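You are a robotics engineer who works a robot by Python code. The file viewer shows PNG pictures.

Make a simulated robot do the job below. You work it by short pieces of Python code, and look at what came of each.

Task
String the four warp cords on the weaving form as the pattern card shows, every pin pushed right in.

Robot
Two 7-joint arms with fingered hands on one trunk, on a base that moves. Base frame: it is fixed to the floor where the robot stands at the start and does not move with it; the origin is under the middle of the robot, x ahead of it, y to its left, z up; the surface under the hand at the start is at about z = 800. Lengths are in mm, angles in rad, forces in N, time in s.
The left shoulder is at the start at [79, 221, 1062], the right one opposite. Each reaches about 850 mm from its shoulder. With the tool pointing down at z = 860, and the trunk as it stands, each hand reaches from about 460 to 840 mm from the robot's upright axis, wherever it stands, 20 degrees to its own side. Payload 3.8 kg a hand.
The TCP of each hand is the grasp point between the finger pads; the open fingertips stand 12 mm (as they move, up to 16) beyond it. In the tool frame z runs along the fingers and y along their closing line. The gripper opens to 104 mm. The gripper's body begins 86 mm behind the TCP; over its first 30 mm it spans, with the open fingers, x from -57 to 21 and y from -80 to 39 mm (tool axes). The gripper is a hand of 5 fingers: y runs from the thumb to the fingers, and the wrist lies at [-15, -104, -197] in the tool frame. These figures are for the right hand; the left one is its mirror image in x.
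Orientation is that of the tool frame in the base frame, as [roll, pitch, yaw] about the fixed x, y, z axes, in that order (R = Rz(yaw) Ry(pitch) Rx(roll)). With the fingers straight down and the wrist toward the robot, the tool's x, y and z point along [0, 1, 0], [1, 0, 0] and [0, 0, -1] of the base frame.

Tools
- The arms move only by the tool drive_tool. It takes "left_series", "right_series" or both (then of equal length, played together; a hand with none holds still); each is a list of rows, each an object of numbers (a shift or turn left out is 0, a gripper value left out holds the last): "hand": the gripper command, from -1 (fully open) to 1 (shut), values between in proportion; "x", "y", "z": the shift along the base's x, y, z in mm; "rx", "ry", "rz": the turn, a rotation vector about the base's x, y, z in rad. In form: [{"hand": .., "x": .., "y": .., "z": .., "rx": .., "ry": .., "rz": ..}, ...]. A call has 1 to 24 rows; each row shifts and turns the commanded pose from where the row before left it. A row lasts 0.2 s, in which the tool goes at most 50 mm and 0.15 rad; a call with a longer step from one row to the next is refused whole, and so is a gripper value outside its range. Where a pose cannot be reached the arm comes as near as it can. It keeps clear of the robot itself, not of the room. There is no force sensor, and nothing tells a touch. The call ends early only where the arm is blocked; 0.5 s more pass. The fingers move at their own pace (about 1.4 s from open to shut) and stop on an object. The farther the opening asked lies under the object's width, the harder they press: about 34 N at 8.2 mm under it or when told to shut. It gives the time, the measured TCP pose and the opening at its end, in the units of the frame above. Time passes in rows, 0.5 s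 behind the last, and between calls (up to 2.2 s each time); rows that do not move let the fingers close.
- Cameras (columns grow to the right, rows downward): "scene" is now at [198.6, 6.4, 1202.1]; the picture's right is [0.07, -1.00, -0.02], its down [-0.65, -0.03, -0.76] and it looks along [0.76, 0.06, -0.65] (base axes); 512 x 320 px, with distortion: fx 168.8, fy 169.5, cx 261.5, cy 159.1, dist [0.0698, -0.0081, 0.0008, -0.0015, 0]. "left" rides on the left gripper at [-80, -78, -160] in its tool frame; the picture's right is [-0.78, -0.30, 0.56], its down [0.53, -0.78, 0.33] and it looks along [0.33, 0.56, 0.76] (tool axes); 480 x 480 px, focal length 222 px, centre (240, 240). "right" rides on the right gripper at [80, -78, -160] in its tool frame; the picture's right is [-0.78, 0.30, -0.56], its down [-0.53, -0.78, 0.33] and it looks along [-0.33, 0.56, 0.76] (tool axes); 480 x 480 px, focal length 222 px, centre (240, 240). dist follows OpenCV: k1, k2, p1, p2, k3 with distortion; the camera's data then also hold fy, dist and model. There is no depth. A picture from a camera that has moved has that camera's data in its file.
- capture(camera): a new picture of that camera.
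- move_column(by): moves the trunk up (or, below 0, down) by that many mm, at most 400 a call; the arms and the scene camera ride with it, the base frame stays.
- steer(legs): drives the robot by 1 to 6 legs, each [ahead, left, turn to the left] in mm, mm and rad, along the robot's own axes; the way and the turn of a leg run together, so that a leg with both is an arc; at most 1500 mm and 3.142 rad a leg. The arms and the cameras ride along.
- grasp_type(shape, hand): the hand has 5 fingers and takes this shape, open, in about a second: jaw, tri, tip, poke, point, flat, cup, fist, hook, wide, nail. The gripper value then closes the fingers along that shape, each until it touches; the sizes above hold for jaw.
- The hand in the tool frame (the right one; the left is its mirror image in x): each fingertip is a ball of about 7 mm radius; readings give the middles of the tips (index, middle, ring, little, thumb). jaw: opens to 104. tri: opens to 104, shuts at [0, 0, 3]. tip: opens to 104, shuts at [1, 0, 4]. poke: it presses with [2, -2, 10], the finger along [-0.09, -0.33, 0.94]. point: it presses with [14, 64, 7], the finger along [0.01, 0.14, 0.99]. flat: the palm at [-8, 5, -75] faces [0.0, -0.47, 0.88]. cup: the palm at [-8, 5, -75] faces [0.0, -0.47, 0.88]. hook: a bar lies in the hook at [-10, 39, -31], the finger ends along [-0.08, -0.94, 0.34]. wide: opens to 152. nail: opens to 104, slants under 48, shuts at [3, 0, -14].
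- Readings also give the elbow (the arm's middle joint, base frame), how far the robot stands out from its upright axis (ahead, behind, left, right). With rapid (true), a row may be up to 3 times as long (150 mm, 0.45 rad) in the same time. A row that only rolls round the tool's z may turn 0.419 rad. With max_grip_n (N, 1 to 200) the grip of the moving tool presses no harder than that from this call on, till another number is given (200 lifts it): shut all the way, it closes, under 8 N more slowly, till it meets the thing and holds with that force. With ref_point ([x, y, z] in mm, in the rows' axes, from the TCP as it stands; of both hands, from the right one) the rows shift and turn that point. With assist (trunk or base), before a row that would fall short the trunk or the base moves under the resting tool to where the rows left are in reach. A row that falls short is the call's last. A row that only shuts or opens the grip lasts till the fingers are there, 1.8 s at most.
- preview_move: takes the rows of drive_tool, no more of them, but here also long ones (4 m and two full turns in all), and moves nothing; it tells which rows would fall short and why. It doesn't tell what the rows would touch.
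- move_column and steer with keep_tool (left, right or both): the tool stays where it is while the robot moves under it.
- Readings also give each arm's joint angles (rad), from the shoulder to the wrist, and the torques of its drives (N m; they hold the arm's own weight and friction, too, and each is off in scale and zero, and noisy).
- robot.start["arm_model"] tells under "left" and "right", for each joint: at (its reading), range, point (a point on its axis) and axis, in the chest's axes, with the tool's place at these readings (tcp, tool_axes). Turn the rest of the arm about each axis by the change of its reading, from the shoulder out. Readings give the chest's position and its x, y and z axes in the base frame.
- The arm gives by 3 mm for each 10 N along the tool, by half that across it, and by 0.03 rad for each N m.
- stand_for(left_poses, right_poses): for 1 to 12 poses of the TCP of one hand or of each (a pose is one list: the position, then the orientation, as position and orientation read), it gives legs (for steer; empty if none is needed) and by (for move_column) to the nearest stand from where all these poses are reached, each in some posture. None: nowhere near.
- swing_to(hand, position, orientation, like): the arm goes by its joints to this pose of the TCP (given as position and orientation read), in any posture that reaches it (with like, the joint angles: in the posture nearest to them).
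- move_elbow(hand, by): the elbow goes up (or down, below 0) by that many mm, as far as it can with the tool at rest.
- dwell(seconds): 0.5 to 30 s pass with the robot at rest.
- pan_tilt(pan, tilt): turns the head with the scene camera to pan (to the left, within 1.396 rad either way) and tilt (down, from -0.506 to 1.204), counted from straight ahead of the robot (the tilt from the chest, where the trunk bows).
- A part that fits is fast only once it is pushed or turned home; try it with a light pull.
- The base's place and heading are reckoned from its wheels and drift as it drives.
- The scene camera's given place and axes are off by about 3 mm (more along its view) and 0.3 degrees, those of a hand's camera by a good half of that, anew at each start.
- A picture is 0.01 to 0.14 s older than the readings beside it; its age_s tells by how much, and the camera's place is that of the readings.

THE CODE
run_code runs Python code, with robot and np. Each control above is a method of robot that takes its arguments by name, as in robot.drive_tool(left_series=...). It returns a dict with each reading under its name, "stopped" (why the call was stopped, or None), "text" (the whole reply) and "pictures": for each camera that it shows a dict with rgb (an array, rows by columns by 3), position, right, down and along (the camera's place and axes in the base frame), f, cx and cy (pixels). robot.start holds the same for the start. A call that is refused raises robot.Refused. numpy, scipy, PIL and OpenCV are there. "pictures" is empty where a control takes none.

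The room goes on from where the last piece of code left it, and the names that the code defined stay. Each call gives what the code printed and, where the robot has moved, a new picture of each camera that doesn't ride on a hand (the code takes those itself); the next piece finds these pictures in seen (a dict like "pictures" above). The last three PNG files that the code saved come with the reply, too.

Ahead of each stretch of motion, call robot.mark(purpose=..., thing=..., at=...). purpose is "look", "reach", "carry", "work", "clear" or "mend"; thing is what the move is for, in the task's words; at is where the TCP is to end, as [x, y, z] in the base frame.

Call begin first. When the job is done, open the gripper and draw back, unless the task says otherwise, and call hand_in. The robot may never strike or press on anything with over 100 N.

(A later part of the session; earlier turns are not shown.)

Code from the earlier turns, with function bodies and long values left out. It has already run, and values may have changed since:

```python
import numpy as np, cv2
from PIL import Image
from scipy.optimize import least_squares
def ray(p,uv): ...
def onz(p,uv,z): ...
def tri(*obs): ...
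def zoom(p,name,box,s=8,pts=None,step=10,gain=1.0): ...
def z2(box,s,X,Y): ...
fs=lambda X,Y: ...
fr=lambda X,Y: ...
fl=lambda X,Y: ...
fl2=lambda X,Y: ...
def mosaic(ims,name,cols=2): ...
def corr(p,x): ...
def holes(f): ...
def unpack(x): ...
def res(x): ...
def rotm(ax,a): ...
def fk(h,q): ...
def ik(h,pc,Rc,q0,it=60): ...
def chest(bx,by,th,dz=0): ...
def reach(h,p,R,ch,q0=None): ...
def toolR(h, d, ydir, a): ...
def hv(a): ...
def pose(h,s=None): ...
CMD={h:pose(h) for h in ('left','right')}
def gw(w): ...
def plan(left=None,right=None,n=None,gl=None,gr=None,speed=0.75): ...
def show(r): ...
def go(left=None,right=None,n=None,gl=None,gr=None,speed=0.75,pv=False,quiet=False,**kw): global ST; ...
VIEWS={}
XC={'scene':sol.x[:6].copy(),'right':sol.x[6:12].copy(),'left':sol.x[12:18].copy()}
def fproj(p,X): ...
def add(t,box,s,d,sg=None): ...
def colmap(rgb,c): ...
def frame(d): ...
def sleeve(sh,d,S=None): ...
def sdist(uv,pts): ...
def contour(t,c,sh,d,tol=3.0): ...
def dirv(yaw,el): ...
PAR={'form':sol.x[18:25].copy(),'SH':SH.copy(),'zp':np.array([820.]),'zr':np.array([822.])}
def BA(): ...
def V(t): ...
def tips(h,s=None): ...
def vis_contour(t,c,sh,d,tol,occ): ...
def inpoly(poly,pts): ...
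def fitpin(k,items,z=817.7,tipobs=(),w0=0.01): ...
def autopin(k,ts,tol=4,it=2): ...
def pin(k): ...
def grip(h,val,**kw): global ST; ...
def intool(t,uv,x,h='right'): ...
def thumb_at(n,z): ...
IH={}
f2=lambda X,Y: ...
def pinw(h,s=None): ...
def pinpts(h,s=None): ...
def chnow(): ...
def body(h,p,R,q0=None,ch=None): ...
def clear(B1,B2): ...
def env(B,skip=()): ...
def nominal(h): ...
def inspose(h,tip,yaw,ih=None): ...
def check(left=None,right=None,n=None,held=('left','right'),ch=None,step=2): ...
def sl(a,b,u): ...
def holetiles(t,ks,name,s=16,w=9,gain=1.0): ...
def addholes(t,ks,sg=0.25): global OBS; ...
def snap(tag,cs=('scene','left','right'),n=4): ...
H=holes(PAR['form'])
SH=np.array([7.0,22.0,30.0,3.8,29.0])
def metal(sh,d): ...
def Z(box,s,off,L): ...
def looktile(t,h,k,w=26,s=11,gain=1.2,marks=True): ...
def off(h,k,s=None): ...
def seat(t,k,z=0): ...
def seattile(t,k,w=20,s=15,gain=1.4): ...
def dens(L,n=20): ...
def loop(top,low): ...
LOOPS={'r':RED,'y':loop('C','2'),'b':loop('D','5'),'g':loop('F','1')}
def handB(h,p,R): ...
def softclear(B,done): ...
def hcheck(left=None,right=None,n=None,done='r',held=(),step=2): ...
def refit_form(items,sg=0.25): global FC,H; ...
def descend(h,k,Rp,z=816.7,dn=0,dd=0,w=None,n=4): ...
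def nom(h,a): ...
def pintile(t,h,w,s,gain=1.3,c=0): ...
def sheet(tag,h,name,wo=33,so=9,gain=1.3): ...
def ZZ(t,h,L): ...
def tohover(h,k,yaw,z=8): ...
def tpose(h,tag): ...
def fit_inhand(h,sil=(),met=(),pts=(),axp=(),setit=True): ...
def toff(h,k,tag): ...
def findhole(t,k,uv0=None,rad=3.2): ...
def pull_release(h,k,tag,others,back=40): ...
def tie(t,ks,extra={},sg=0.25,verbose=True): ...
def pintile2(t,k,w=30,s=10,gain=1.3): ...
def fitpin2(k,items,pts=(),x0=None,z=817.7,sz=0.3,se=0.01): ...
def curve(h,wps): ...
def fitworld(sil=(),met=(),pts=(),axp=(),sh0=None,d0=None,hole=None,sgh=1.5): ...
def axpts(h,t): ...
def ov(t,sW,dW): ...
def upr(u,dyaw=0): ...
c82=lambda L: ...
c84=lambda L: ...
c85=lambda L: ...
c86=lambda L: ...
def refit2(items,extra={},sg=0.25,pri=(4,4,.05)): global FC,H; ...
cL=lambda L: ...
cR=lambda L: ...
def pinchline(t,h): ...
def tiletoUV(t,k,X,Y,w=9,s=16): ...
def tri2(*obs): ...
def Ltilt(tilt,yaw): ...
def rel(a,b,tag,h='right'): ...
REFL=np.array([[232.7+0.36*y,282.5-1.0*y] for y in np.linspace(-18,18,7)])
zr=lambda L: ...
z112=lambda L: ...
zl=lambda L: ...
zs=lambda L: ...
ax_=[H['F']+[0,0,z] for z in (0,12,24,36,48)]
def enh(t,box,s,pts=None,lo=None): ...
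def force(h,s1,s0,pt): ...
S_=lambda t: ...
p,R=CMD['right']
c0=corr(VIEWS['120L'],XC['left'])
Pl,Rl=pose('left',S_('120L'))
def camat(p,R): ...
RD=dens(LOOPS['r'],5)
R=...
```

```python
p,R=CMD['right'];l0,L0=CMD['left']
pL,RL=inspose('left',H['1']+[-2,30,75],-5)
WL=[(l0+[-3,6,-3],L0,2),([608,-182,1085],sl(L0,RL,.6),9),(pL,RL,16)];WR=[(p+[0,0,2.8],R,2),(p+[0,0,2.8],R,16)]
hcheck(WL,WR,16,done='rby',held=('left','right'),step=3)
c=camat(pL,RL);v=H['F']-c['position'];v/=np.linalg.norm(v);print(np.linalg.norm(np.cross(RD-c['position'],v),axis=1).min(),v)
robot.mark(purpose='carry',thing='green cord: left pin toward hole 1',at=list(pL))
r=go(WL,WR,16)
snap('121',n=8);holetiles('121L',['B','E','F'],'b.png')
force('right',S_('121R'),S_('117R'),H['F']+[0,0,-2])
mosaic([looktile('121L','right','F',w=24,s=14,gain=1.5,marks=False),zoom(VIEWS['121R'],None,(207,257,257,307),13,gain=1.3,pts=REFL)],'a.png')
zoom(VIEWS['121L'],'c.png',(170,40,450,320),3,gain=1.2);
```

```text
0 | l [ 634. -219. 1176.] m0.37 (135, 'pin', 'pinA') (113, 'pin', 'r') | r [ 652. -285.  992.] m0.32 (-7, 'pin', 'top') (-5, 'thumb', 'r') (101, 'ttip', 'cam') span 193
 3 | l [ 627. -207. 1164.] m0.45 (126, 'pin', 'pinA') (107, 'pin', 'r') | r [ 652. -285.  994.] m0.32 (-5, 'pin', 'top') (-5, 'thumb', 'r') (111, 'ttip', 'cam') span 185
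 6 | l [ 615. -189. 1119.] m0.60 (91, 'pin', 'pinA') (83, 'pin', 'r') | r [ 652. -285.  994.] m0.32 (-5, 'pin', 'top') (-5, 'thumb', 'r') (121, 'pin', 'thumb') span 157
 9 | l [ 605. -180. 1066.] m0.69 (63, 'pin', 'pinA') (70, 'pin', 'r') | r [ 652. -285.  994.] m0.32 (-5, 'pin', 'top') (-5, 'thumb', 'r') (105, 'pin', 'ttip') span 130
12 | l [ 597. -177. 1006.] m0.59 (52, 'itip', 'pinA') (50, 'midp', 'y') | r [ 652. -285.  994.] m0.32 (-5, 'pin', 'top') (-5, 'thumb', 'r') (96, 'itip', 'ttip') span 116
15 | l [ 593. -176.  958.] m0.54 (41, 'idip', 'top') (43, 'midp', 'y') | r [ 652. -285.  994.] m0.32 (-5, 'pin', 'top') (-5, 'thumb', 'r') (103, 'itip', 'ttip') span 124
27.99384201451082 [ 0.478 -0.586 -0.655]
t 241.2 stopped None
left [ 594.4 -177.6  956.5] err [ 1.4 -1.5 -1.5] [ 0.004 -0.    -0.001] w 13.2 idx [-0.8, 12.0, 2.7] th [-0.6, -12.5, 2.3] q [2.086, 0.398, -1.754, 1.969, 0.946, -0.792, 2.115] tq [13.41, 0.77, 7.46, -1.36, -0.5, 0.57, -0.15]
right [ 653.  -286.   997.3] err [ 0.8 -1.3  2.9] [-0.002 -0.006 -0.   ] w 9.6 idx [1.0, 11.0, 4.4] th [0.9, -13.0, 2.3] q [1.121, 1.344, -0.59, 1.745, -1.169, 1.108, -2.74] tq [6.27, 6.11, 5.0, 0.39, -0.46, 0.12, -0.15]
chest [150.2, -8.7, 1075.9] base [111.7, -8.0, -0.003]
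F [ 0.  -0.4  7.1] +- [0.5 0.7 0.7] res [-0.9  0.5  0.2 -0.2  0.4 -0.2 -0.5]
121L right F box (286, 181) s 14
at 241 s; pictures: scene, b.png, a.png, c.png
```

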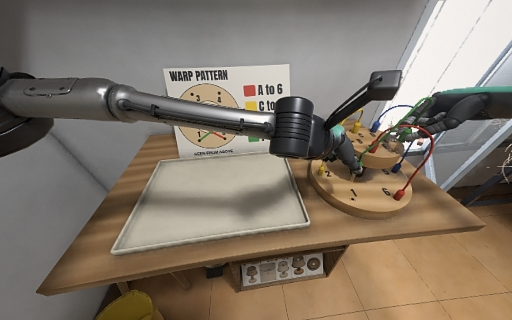

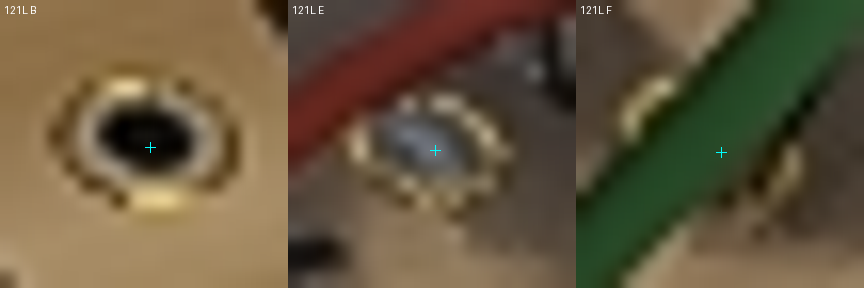

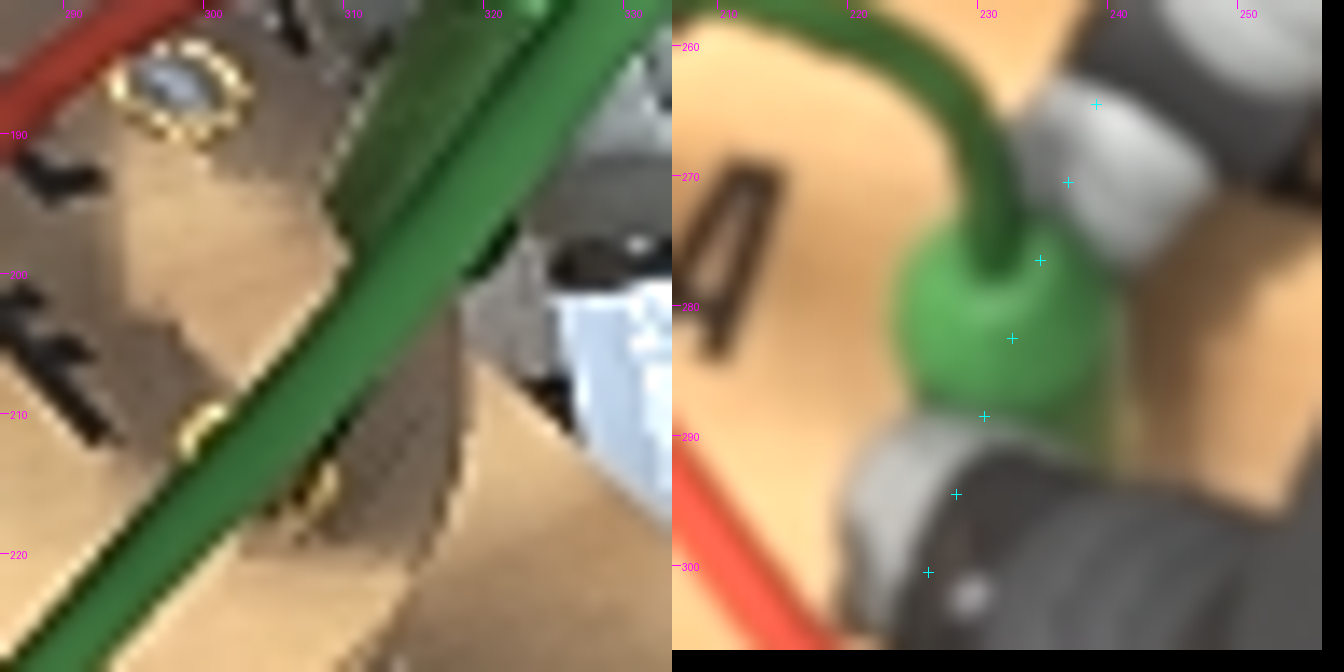

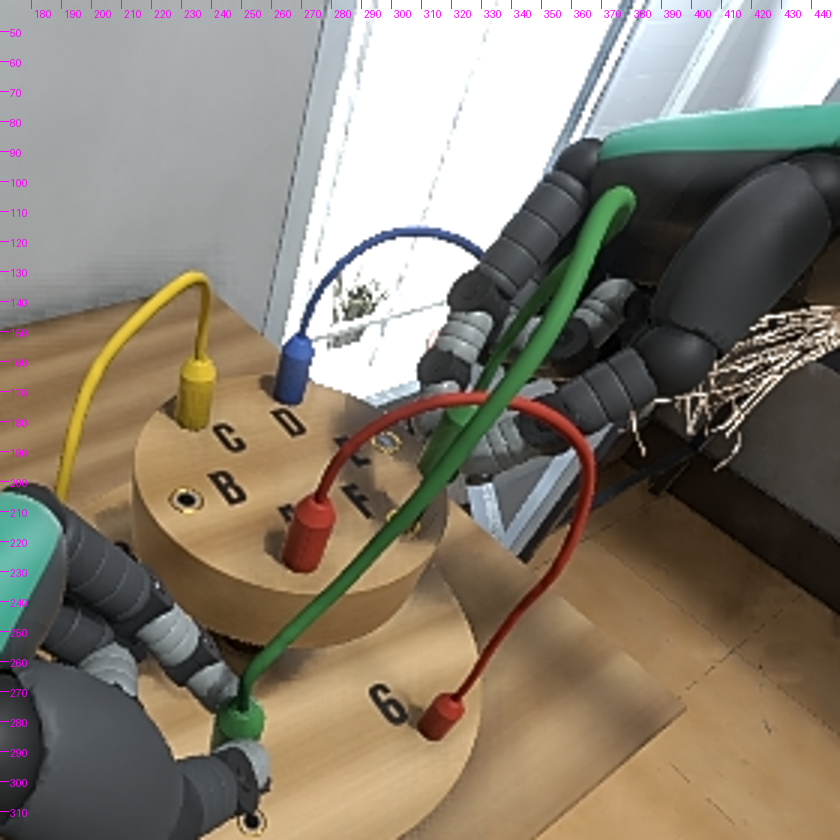

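```python
pL,RL=inspose('left',H['1']+[-2,24,58],10)
hcheck([(pL,RL)],None,4,done='rby',held=('left','right'),step=3)
r=go([(pL,RL)],None,4)
snap('122',n=8);holetiles('122L',['B','E','F'],'b.png')
force('right',S_('122R'),S_('117R'),H['F']+[0,0,-2])
mosaic([looktile('122L','right','F',w=20,s=17,gain=1.6,marks=False),zoom(VIEWS['122L'],None,(210,90,430,310),3,gain=1.2)],'a.png')
```

```text
0 | l [ 593. -177.  955.] m0.53 (40, 'idip', 'top') (44, 'ipip', 'y') | r [ 652. -285.  994.] m0.32 (-5, 'pin', 'top') (-5, 'thumb', 'r') (103, 'itip', 'pin') span 124
 3 | l [ 592. -182.  941.] m0.51 (40, 'itip', 'top') (49, 'ipip', 'y') | r [ 652. -285.  994.] m0.32 (-5, 'pin', 'top') (-5, 'thumb', 'r') (102, 'itip', 'pin') span 125
t 242.4 stopped None
left [ 593.7 -181.4  940.2] err [ 1.3  0.6 -0.8] [-0.    -0.002  0.   ] w 13.2 idx [-0.8, 12.0, 2.7] th [-0.6, -12.5, 2.3] q [2.07, 0.29, -1.749, 2.005, 0.787, -1.089, 2.461] tq [13.27, 1.2, 7.26, -1.35, -0.81, 0.06, -0.12]
right [ 652.7 -286.   997.6] err [ 0.5 -1.3  3.2] [-0.002 -0.006 -0.   ] w 9.6 idx [1.0, 11.0, 4.4] th [-0.3, -13.1, 3.1] q [1.129, 1.346, -0.586, 1.749, -1.168, 1.115, -2.735] tq [6.03, 6.31, 5.03, 0.38, -0.39, -0.04, -0.16]
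chest [150.2, -7.7, 1073.1] base [111.7, -8.0, -0.003]
F [-0.5 -0.8  7. ] +- [0.5 0.7 0.7] res [-0.3 -0.1  0.3 -0.2 -0.   0.   0.2]
122L right F box (317, 190) s 17
at 242 s; pictures: scene, b.png, a.png
```

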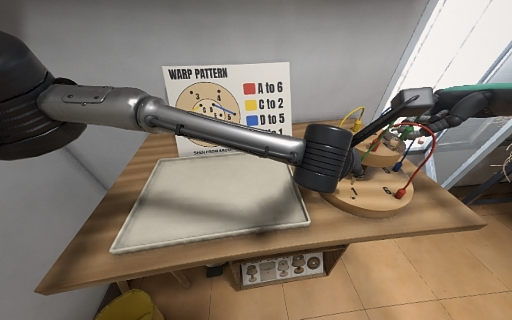

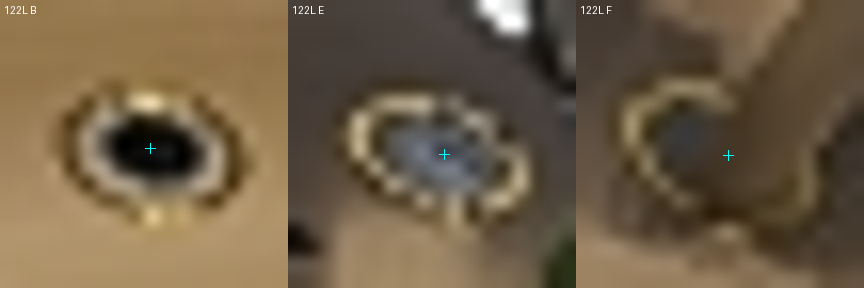

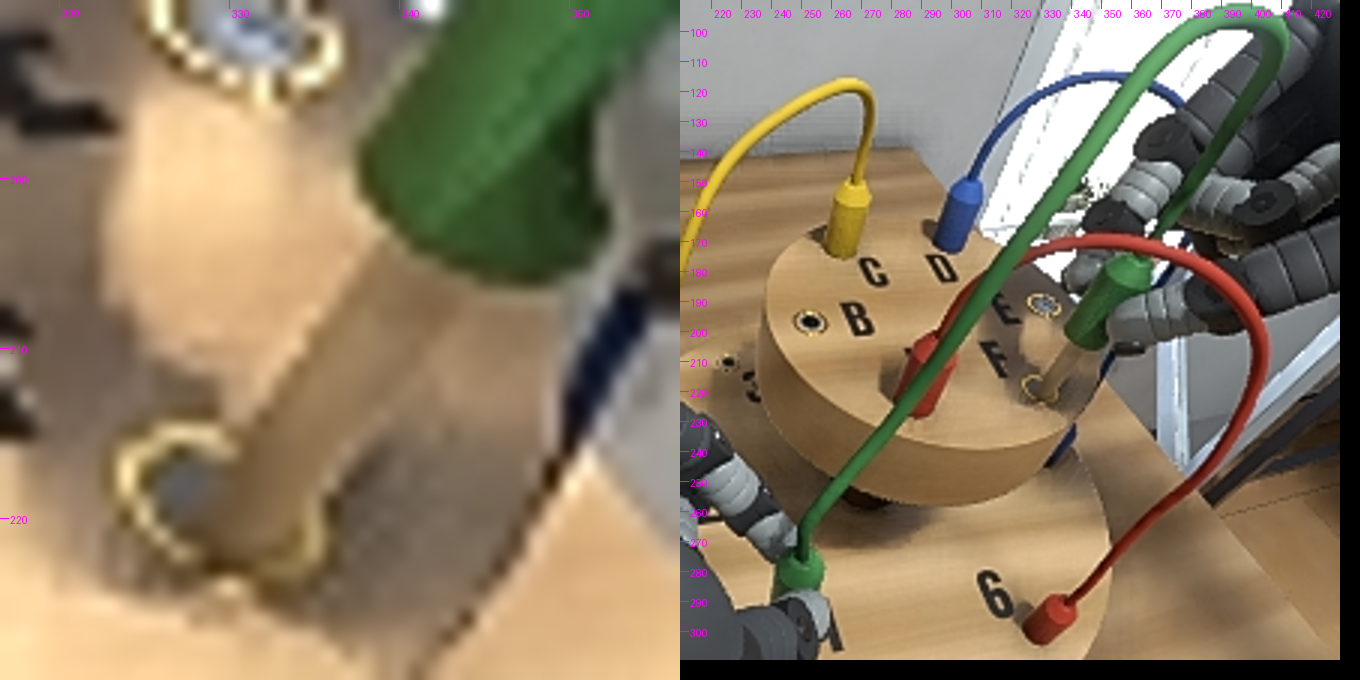

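```python
zl=lambda L:Z((317,190),17,(0,0),L)
tie('122L',['B'],extra={'E':tiletoUV('122L','E',438-288,156),'F':np.array(zl([(220,503)])[0])})
P_,R_=tpose('right','120');sh,d=P_+R_@IH['right'][0],R_@IH['right'][1]
for zt in (0,-1,-2):
    def fw():
        def f(x):
            d_=np.array([x[2],x[3],-1.]);d_/=np.linalg.norm(d_);t_=np.array([x[0],x[1],H['F'][2]+zt]);s_=t_-d_*SH[4]
            return np.concatenate([sdist(fproj(V('122L'),sleeve(s_,d_)),np.array(zl([(435,30),(395,90),(360,160),(375,220),(450,270),(530,290),(595,255)])))/.5,
              sdist(fproj(V('122L'),metal(s_,d_)),np.array(zl([(385,245),(320,330),(250,415),(212,490),(465,290),(400,380),(330,475)])))/.4,
              (fproj(V('122L'),t_-d_*2.5)[0]-zl([(258,520)])[0])/.5,[(x[2]-d[0])/.03,(x[3]-d[1])/.03]])
        s=least_squares(f,[*H['F'][:2],0,0],x_scale=[1,1,.03,.03],loss='soft_l1');print(zt,(s.x[:2]-H['F'][:2]).round(1),np.degrees(s.x[2:]).round(1),s.fun.round(1));return s.x
    x=fw()
enh('122L',(321,208,341,228),32,pts=fproj(V('122L'),[H['F'],H['F']+[3,0,0],H['F']+[0,6,0],H['F']+[0,0,10]])).save('a.png')
```

```text
122L [-0.409  0.453 -0.971  0.001  0.002 -0.   ] {'B': [-0.2, -0.0], 'E': [0.0, -0.0], 'F': [0.2, 0.1]}
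0 [-3.2  0.7] [1.6 0.7] [-0.  -0.  -0.6  0.3 -0.1  0.3  0.4 -1.  -0.3  1.1 -0.5 -1.1 -1.  -1.1 -1.  -0.6  0.6  0.5]
-1 [-2.2 -0.2] [1.5 0.8] [ 0.   0.  -0.6  0.2 -0.2  0.3  0.6 -1.  -0.2  1.2 -0.5 -1.  -0.9 -1.  -0.9 -0.7  0.5  0.5]
-2 [-1.3 -1.1] [1.3 0.9] [ 0.1  0.1 -0.6  0.2 -0.2  0.4  0.7 -1.  -0.2  1.2 -0.5 -0.9 -0.9 -1.  -0.9 -0.7  0.4  0.6]
at 242 s; pictures: a.png
```

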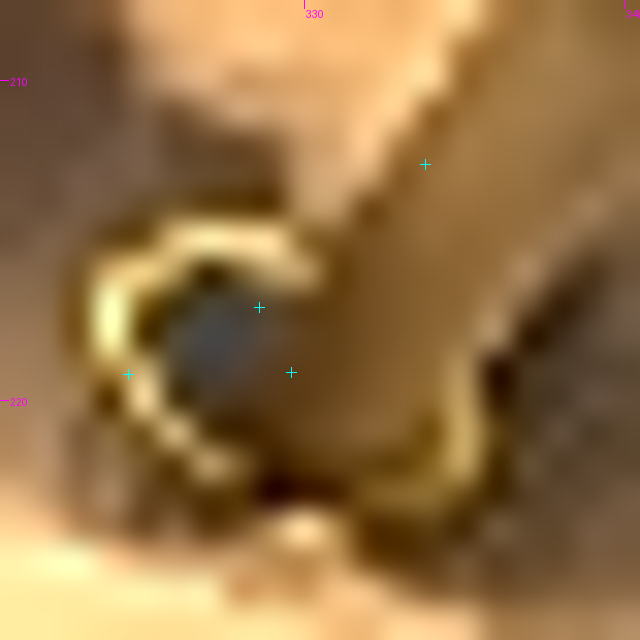

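```python
p,R=CMD['right']
r=go(right=[(p+[0,0,5.5],R,2),(p+[1.5,-0.6,6.0],R,3.5),(p+[1.5,-0.6,4.5],R,5)],n=5)
snap('123',n=8);PAR['v123L']=PAR['v122L'].copy();tie('123R',['B','1']);tie('122R',['B','1']);toff('right','F','122');toff('right','F','123')
force('right',S_('123R'),S_('117R'),H['F']+[0,0,-2])
mosaic([enh(t,(319,200,347,228),24,pts=fproj(V(t),[H['F']+[0,0,z] for z in (0,5,10,15,20)])) for t in ('123L','122L')],'a.png')
```

```text
t 243.7 stopped None
left [ 594.1 -181.4  939.9] err [ 1.7  0.6 -1.1] [ 0.002 -0.    -0.004] w 13.2 idx [-0.8, 12.0, 2.7] th [-0.6, -12.5, 2.3] q [2.07, 0.29, -1.749, 2.005, 0.789, -1.089, 2.459] tq [13.2, 1.84, 7.19, -1.16, -0.79, 0.18, -0.12]
right [ 655.7 -285.5  998.5] err [ 2.  -0.2 -0.4] [-0.003 -0.002 -0.001] w 9.9 idx [1.0, 11.0, 4.4] th [-3.4, -13.1, 2.1] q [1.141, 1.332, -0.586, 1.737, -1.178, 1.131, -2.73] tq [9.06, 6.91, 7.97, 0.13, 0.38, -0.83, 0.03]
chest [151.9, -8.5, 1073.4] base [111.7, -8.0, -0.003]
123R [-1.682  1.285 -0.767 -0.001 -0.003 -0.002] {'B': [-0.1, 0.0], '1': [0.0, -0.0]}
122R [ 0.752 -0.461 -0.298 -0.006 -0.004  0.009] {'B': [0.1, -0.0], '1': [-0.2, 0.1]}
right F tied tip-hole [-2.8 -2.1 -0.9] shoulder-hole [-2.7 -2.2 28.8] tilt [-0.2  0.2] tied-read [-1.  -0.   0.1]
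right F tied tip-hole [-1.  -0.7 -0.1] shoulder-hole [-1.  -0.6 29.7] tilt [ 0.1 -0.1] tied-read [-2.4  1.2  0.1]
F [-0.1 -0.2  0.1] +- [0.5 0.7 0.7] res [-0.1 -0.3  0.5  0.3 -0.2  0.1  0.3]
at 244 s; pictures: scene, a.png
```

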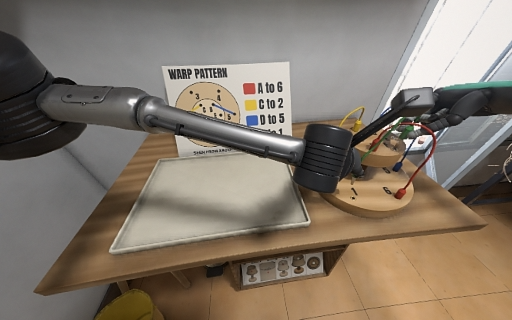

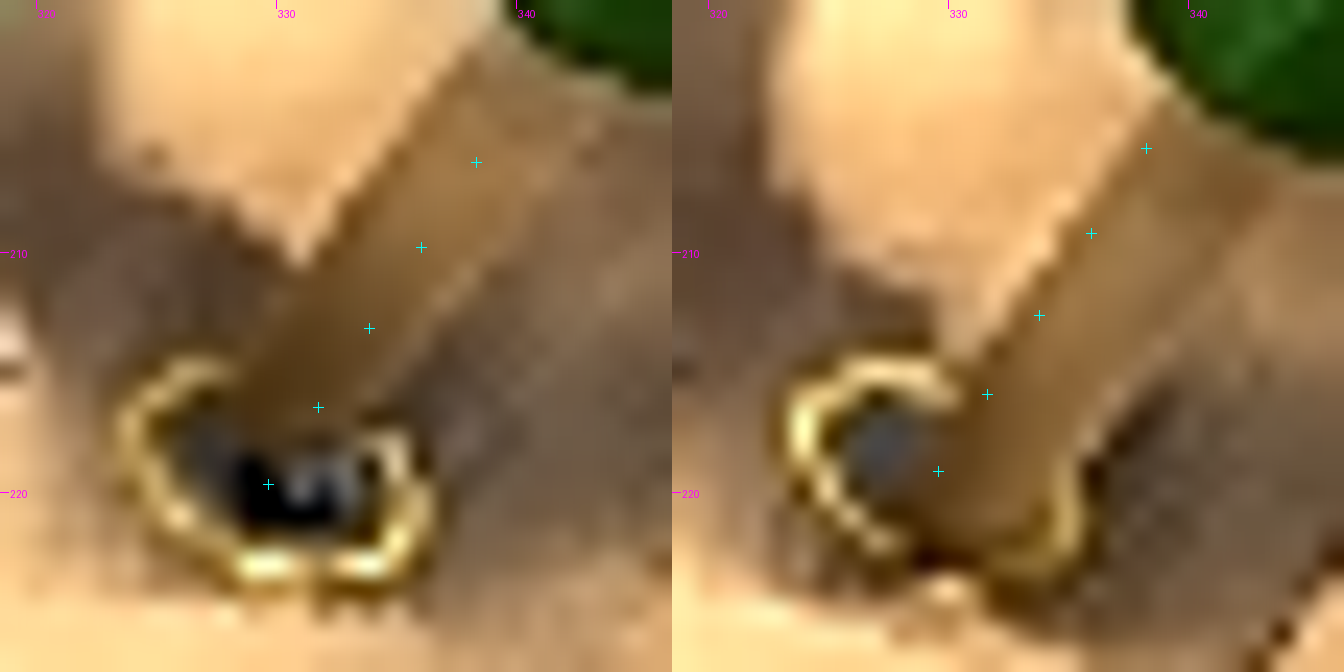

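```python
mosaic([zoom(VIEWS['123L'],None,(317,172,372,227),13,gain=1.5),zoom(VIEWS['123R'],None,(207,257,257,307),14,gain=1.3,pts=REFL)],'a.png')
mosaic([zoom(VIEWS['122L'],None,(317,172,372,227),13,gain=1.5),zoom(VIEWS['122R'],None,(207,257,257,307),14,gain=1.3,pts=REFL)],'b.png')
holetiles('123L',['B','E','F'],'c.png');
```

```text
at 244 s; pictures: a.png, b.png, c.png
```

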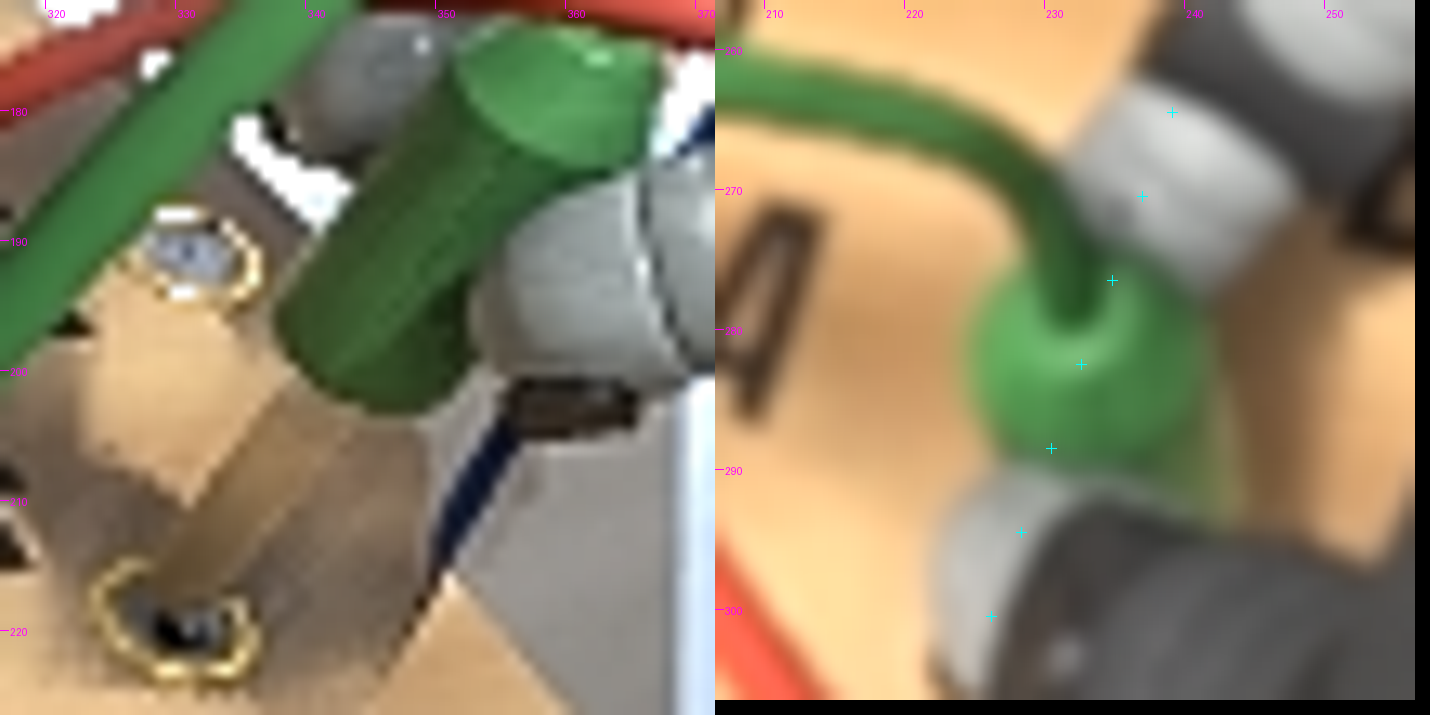

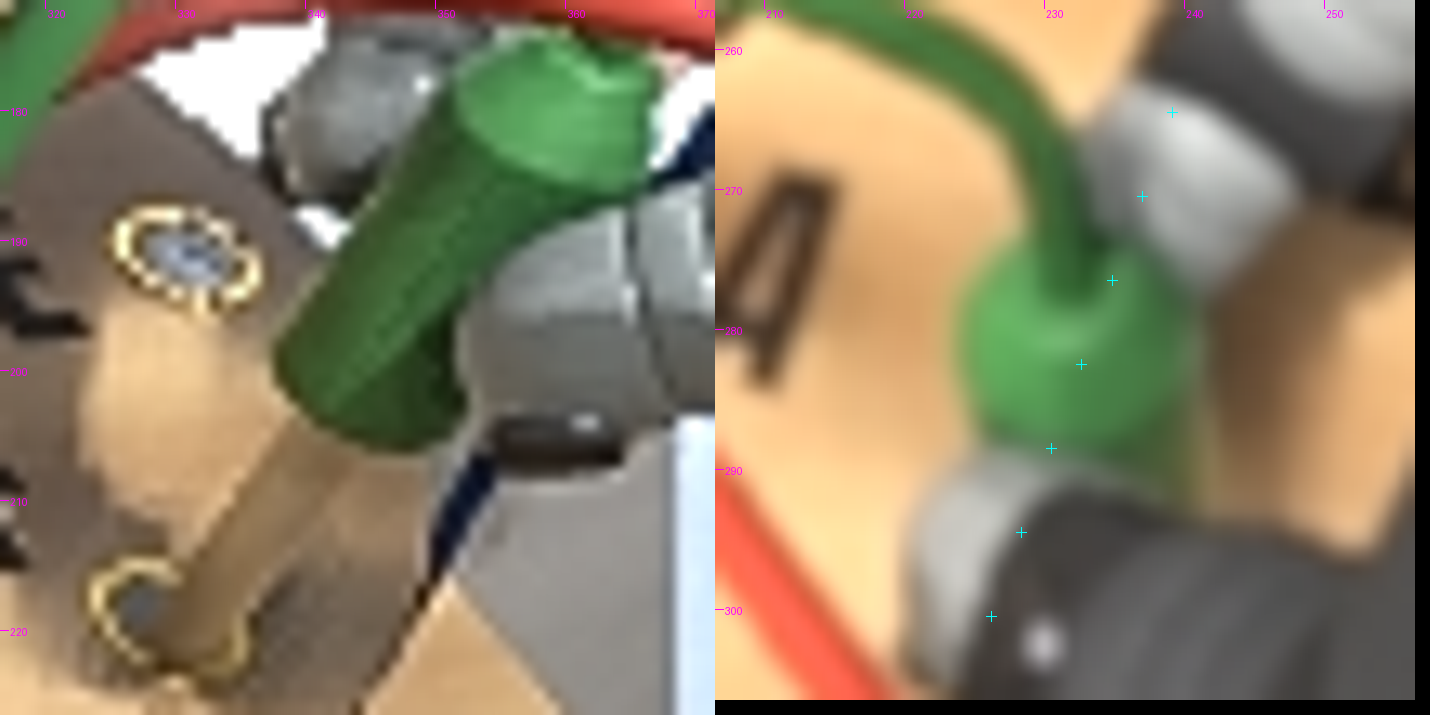

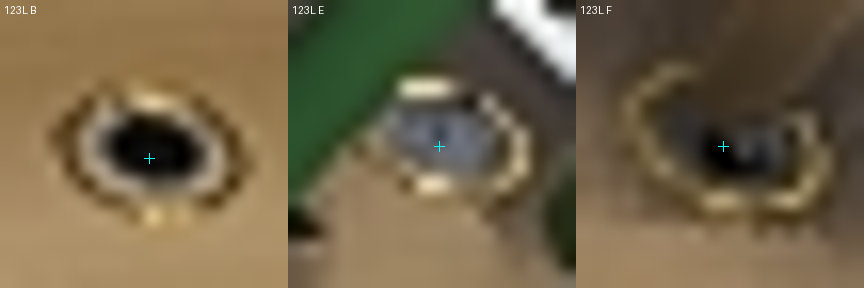

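```python
import inspect
print(CMD)
print(IH)
print(pose('right'), pose('left'))
```

```text
{'left': (array([ 592.412, -181.977,  941.026]), array([[-0.127,  0.985,  0.118],
       [ 0.72 ,  0.174, -0.672],
       [-0.682,  0.   , -0.731]])), 'right': (array([ 653.709, -285.251,  998.947]), array([[-0.083,  0.99 , -0.115],
       [ 0.734,  0.139,  0.664],
       [ 0.674, -0.029, -0.738]]))}
{'right': (array([-10.176,  -0.463,  14.473]), array([-0.674,  0.029,  0.738])), 'left': (array([ 9.548, -0.4  , 13.639]), array([0.682, 0.   , 0.731]))}
(array([ 655.7, -285.5,  998.5]), array([[-0.084,  0.99 , -0.113],
       [ 0.736,  0.138,  0.662],
       [ 0.671, -0.027, -0.741]])) (array([ 594.1, -181.4,  939.9]), array([[-0.124,  0.985,  0.116],
       [ 0.722,  0.17 , -0.671],
       [-0.681,  0.   , -0.732]]))
at 244 s; pictures: none, as the robot has not moved
```

```python
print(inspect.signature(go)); 
snap('124')
ims=[]
for t in ('124L','124R'):
    c=fproj(V(t),H['F']+[0,0,10])[0]
    b=(int(c[0]-30),int(c[1]-30),int(c[0]+30),int(c[1]+30));print(t,b)
    ims.append(enh(t,b,12))
mosaic(ims,'a.png',2)
Image.fromarray(VIEWS['124L']['rgb'].astype(np.uint8)).resize((960,960)).save('b.png')
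Image.fromarray(VIEWS['124R']['rgb'].astype(np.uint8)).resize((960,960)).save('c.png')
```

```text
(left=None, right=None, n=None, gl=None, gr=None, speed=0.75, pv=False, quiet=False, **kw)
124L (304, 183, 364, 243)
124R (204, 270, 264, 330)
at 244 s; pictures: a.png, b.png, c.png
```

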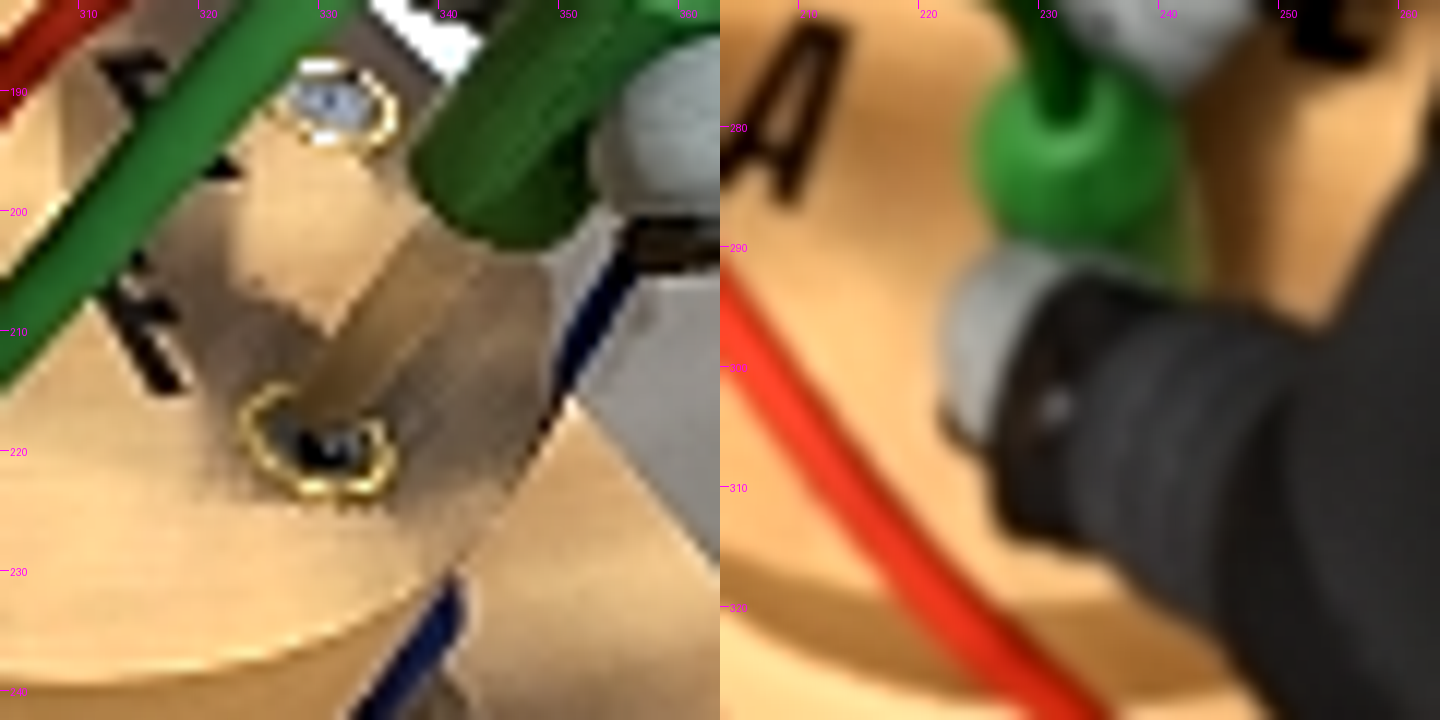

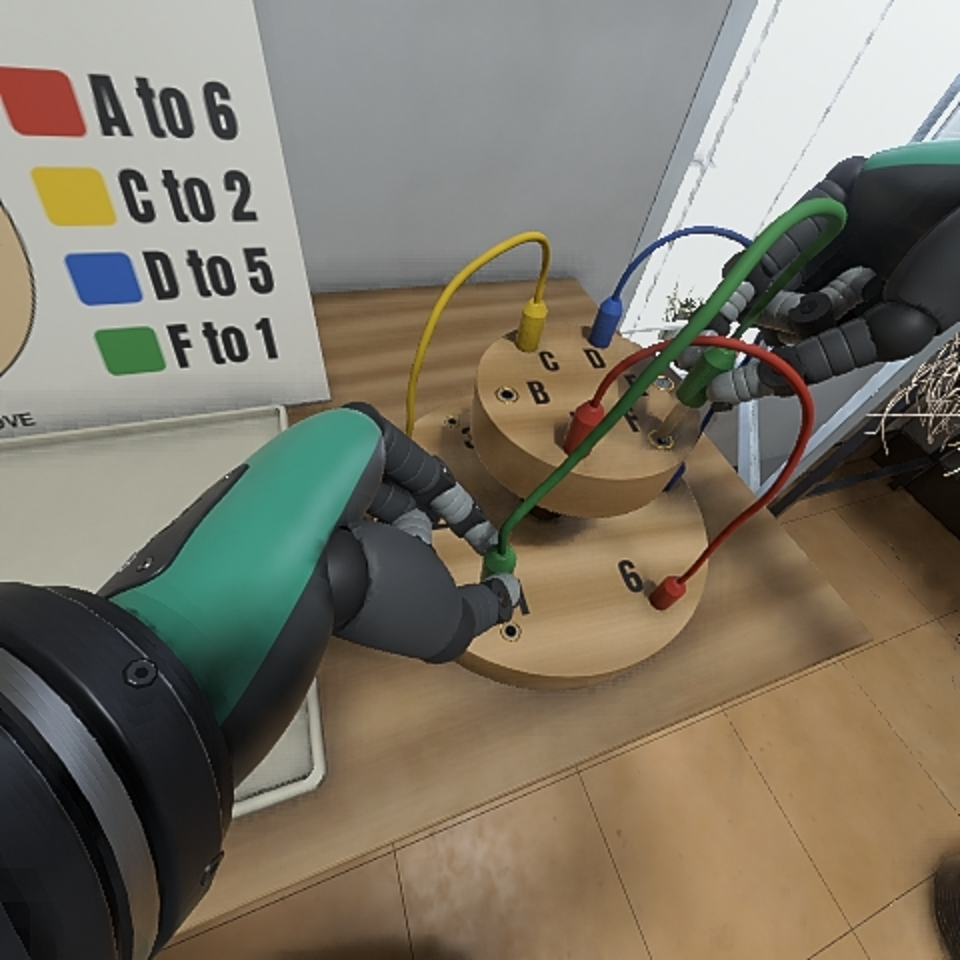

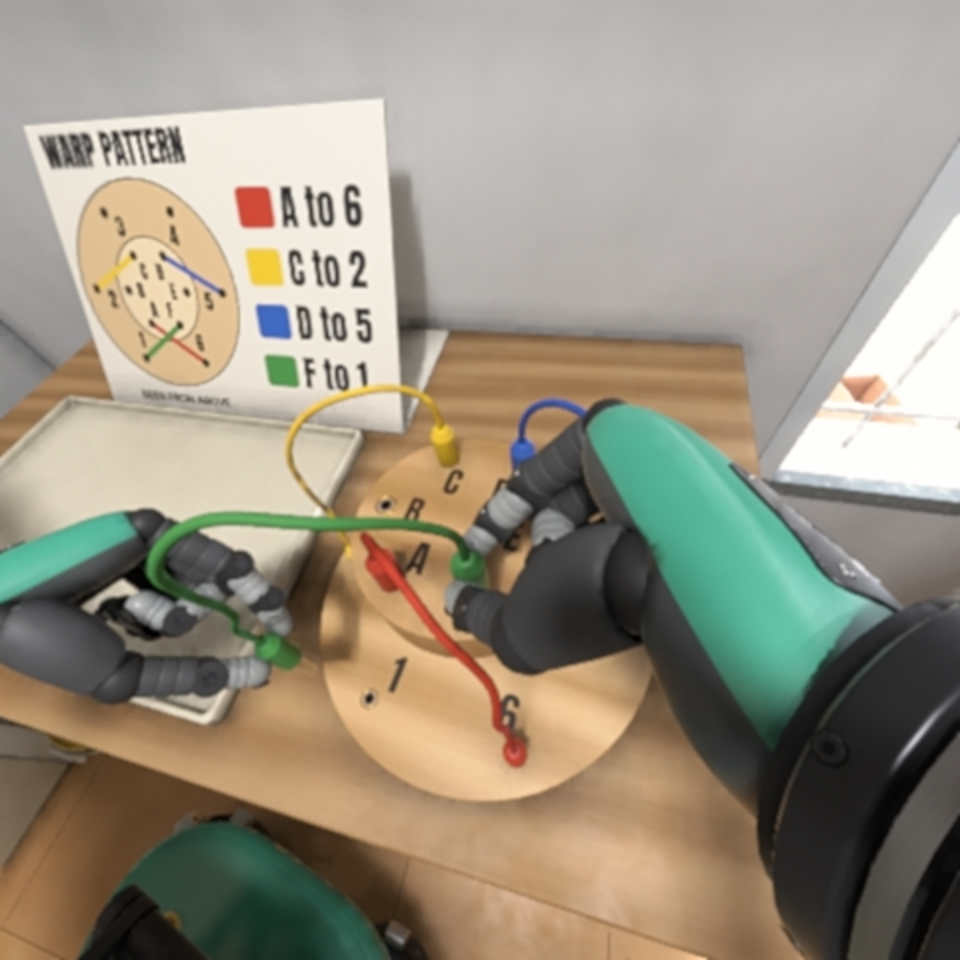

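```python
snap('124',('left',),n=12)
t='124L'
c=V(t)
b=(318,200,348,230)
im=enh(t,b,30)
im.save('a.png')
h0=fproj(c,H['F'])[0]
print(h0)
for d in np.eye(3):print(d,(fproj(c,H['F']+d)[0]-h0).round(2))
force('right',S_('124R'),S_('117R'),H['F'])
```

```text
[330.097 219.752]
[1. 0. 0.] [-0.34 -0.69]
[0. 1. 0.] [-0.85  0.01]
[0. 0. 1.] [ 0.41 -0.63]
F [-0.1 -0.2  0.1] +- [0.5 0.7 0.7] res [-0.1 -0.3  0.5  0.3 -0.2  0.1  0.3]
at 244 s; pictures: a.png
```

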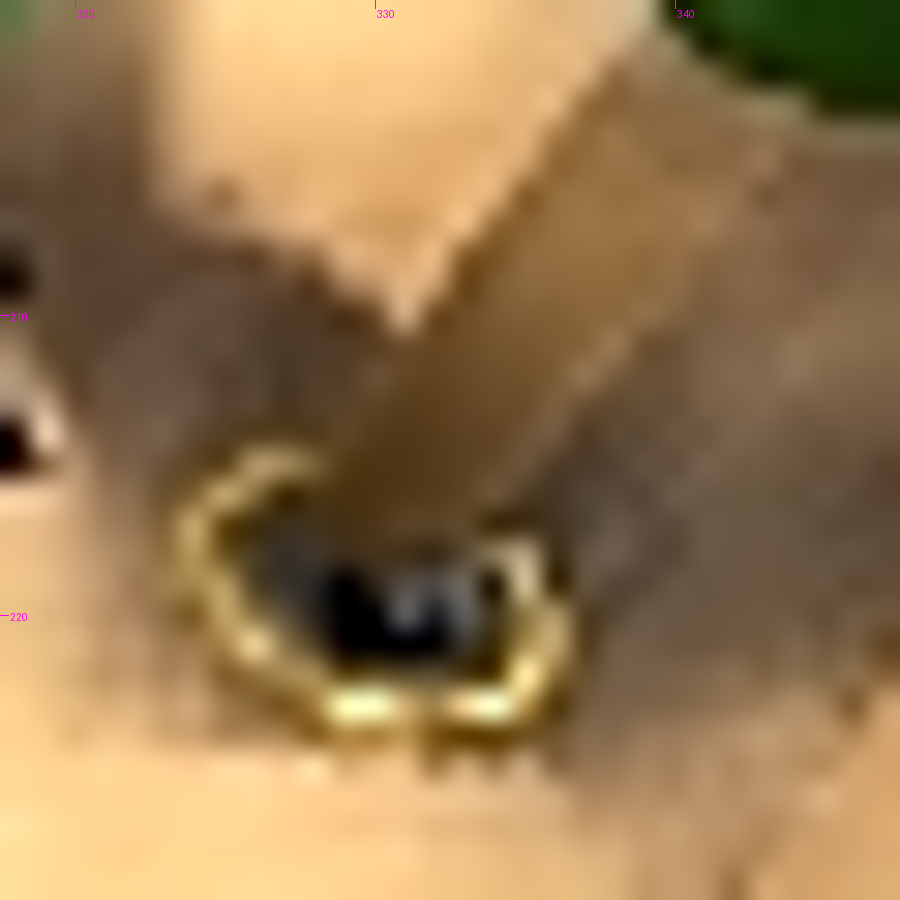

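```python
p,R=CMD['right']
p1=p+[-1.2,-0.6,-1.0];p2=p+[-1.2,-0.6,-7.5]
robot.mark(purpose='carry',thing='green pin into hole F',at=list(p2))
go(right=[(p1,R,0.4),(p2,R,1.0)],n=4)
snap('125',n=8)
force('right',S_('125R'),S_('117R'),H['F'])
mosaic([enh('124L',(312,185,357,230),18),enh('125L',(312,185,357,230),18)],'a.png',2)
```

```text
t 245.5 stopped None
left [ 594.2 -181.5  939.7] err [ 1.8  0.5 -1.3] [ 0.002 -0.    -0.004] w 13.2 idx [-0.8, 12.0, 2.7] th [-0.6, -12.5, 2.3] q [2.07, 0.29, -1.749, 2.005, 0.787, -1.089, 2.459] tq [13.53, 1.37, 7.32, -1.09, -0.81, 0.16, -0.11]
right [ 654.8 -286.2  992.4] err [ 2.3 -0.3  1. ] [-0.005 -0.005 -0.001] w 9.1 idx [1.0, 11.0, 4.4] th [-0.7, -12.8, 3.2] q [1.121, 1.346, -0.586, 1.749, -1.169, 1.11, -2.74] tq [8.97, 7.06, 8.16, 0.65, 0.34, -0.66, 0.12]
chest [152.0, -8.5, 1073.4] base [111.7, -8.0, -0.003]
F [ 0.6 -0.   0.2] +- [0.5 0.7 0.7] res [-0.1 -0.4 -0.1 -0.8  0.7 -0.1 -1.5]
at 246 s; pictures: scene, a.png
```

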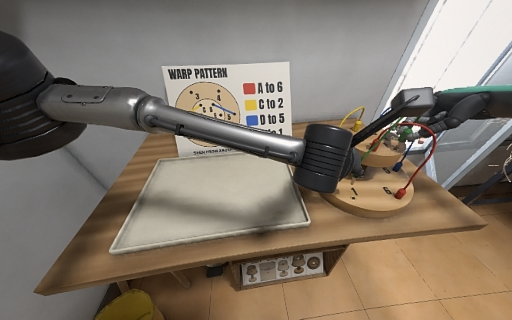

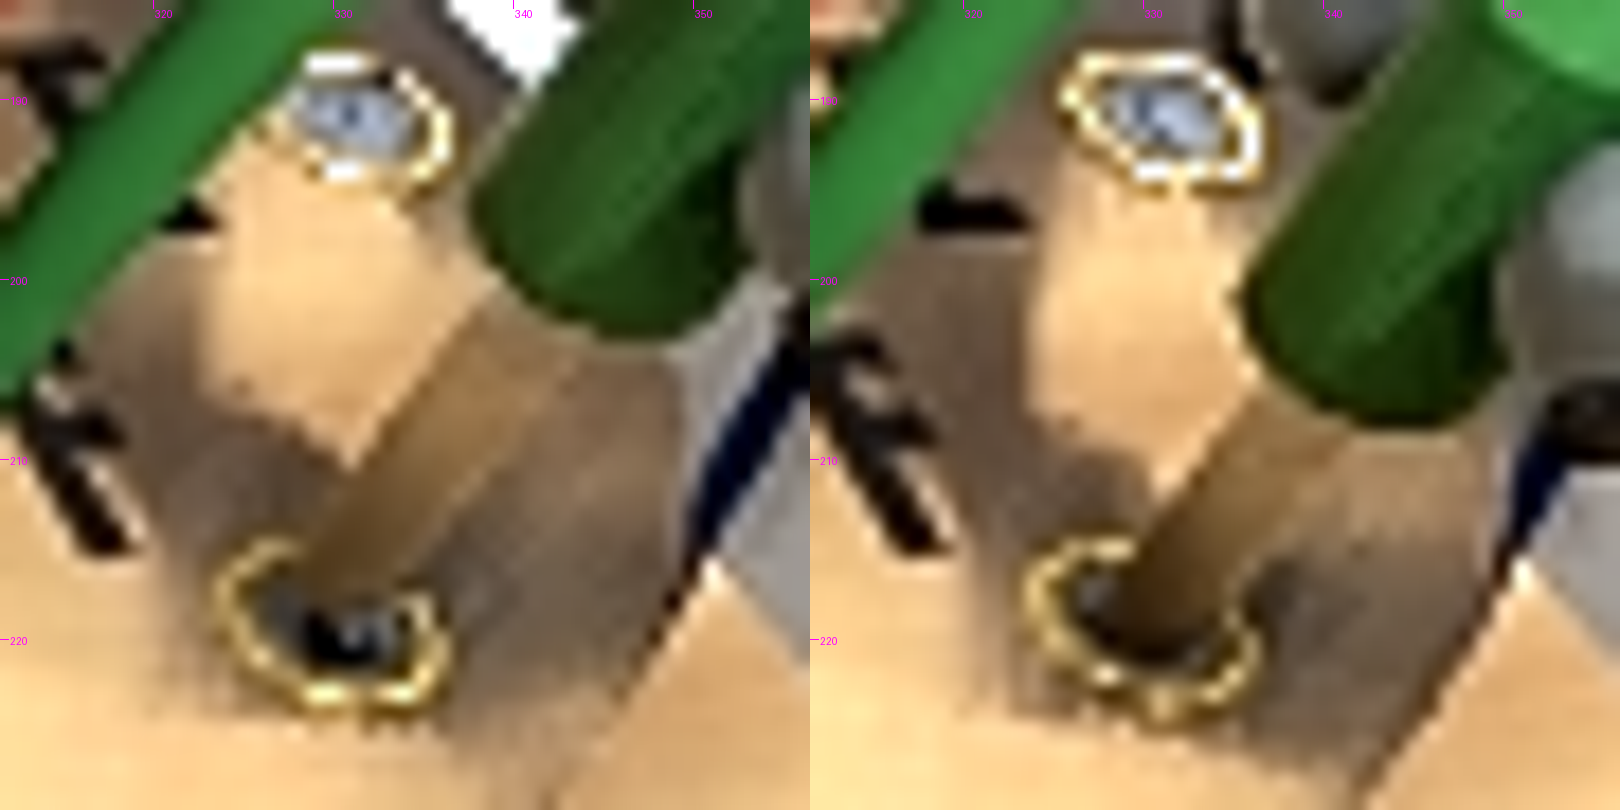

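```python
p,R=CMD['right']
p2=p+[0,0,-12]
robot.mark(purpose='work',thing='push green pin into hole F',at=list(p2))
go(right=[(p2,R)],n=5,max_grip_n=20)
snap('126',n=8)
force('right',S_('126R'),S_('117R'),H['F'])
mosaic([enh('126L',(312,180,367,235),14),enh('126R',(205,260,260,315),14,pts=pinchline('126R','right')),enh('125R',(205,260,260,315),14,pts=pinchline('125R','right'))],'a.png',2)
```

```text
t 247.0 stopped None
left [ 594.4 -182.1  938.8] err [ 2.  -0.1 -2.2] [ 0.002 -0.    -0.004] w 13.2 idx [-0.8, 12.0, 2.7] th [-0.6, -12.5, 2.3] q [2.068, 0.29, -1.751, 2.005, 0.787, -1.089, 2.459] tq [13.94, 1.69, 7.46, -1.06, -0.75, 0.11, -0.12]
right [ 654.9 -286.2  983.9] err [ 2.4 -0.3  4.5] [ 0.001 -0.008 -0.002] w 7.0 idx [2.0, 11.6, 4.3] th [0.7, -12.2, 2.6] q [1.087, 1.361, -0.588, 1.758, -1.155, 1.077, -2.761] tq [5.76, 7.74, 5.31, 0.87, -0.11, 0.55, -0.12]
chest [152.0, -8.2, 1073.4] base [111.8, -8.0, -0.003]
F [3.1 0.4 5.6] +- [0.5 0.7 0.7] res [ 0.6 -1.3  0.3 -0.6 -0.   0.2 -0.3]
at 247 s; pictures: scene, a.png
```

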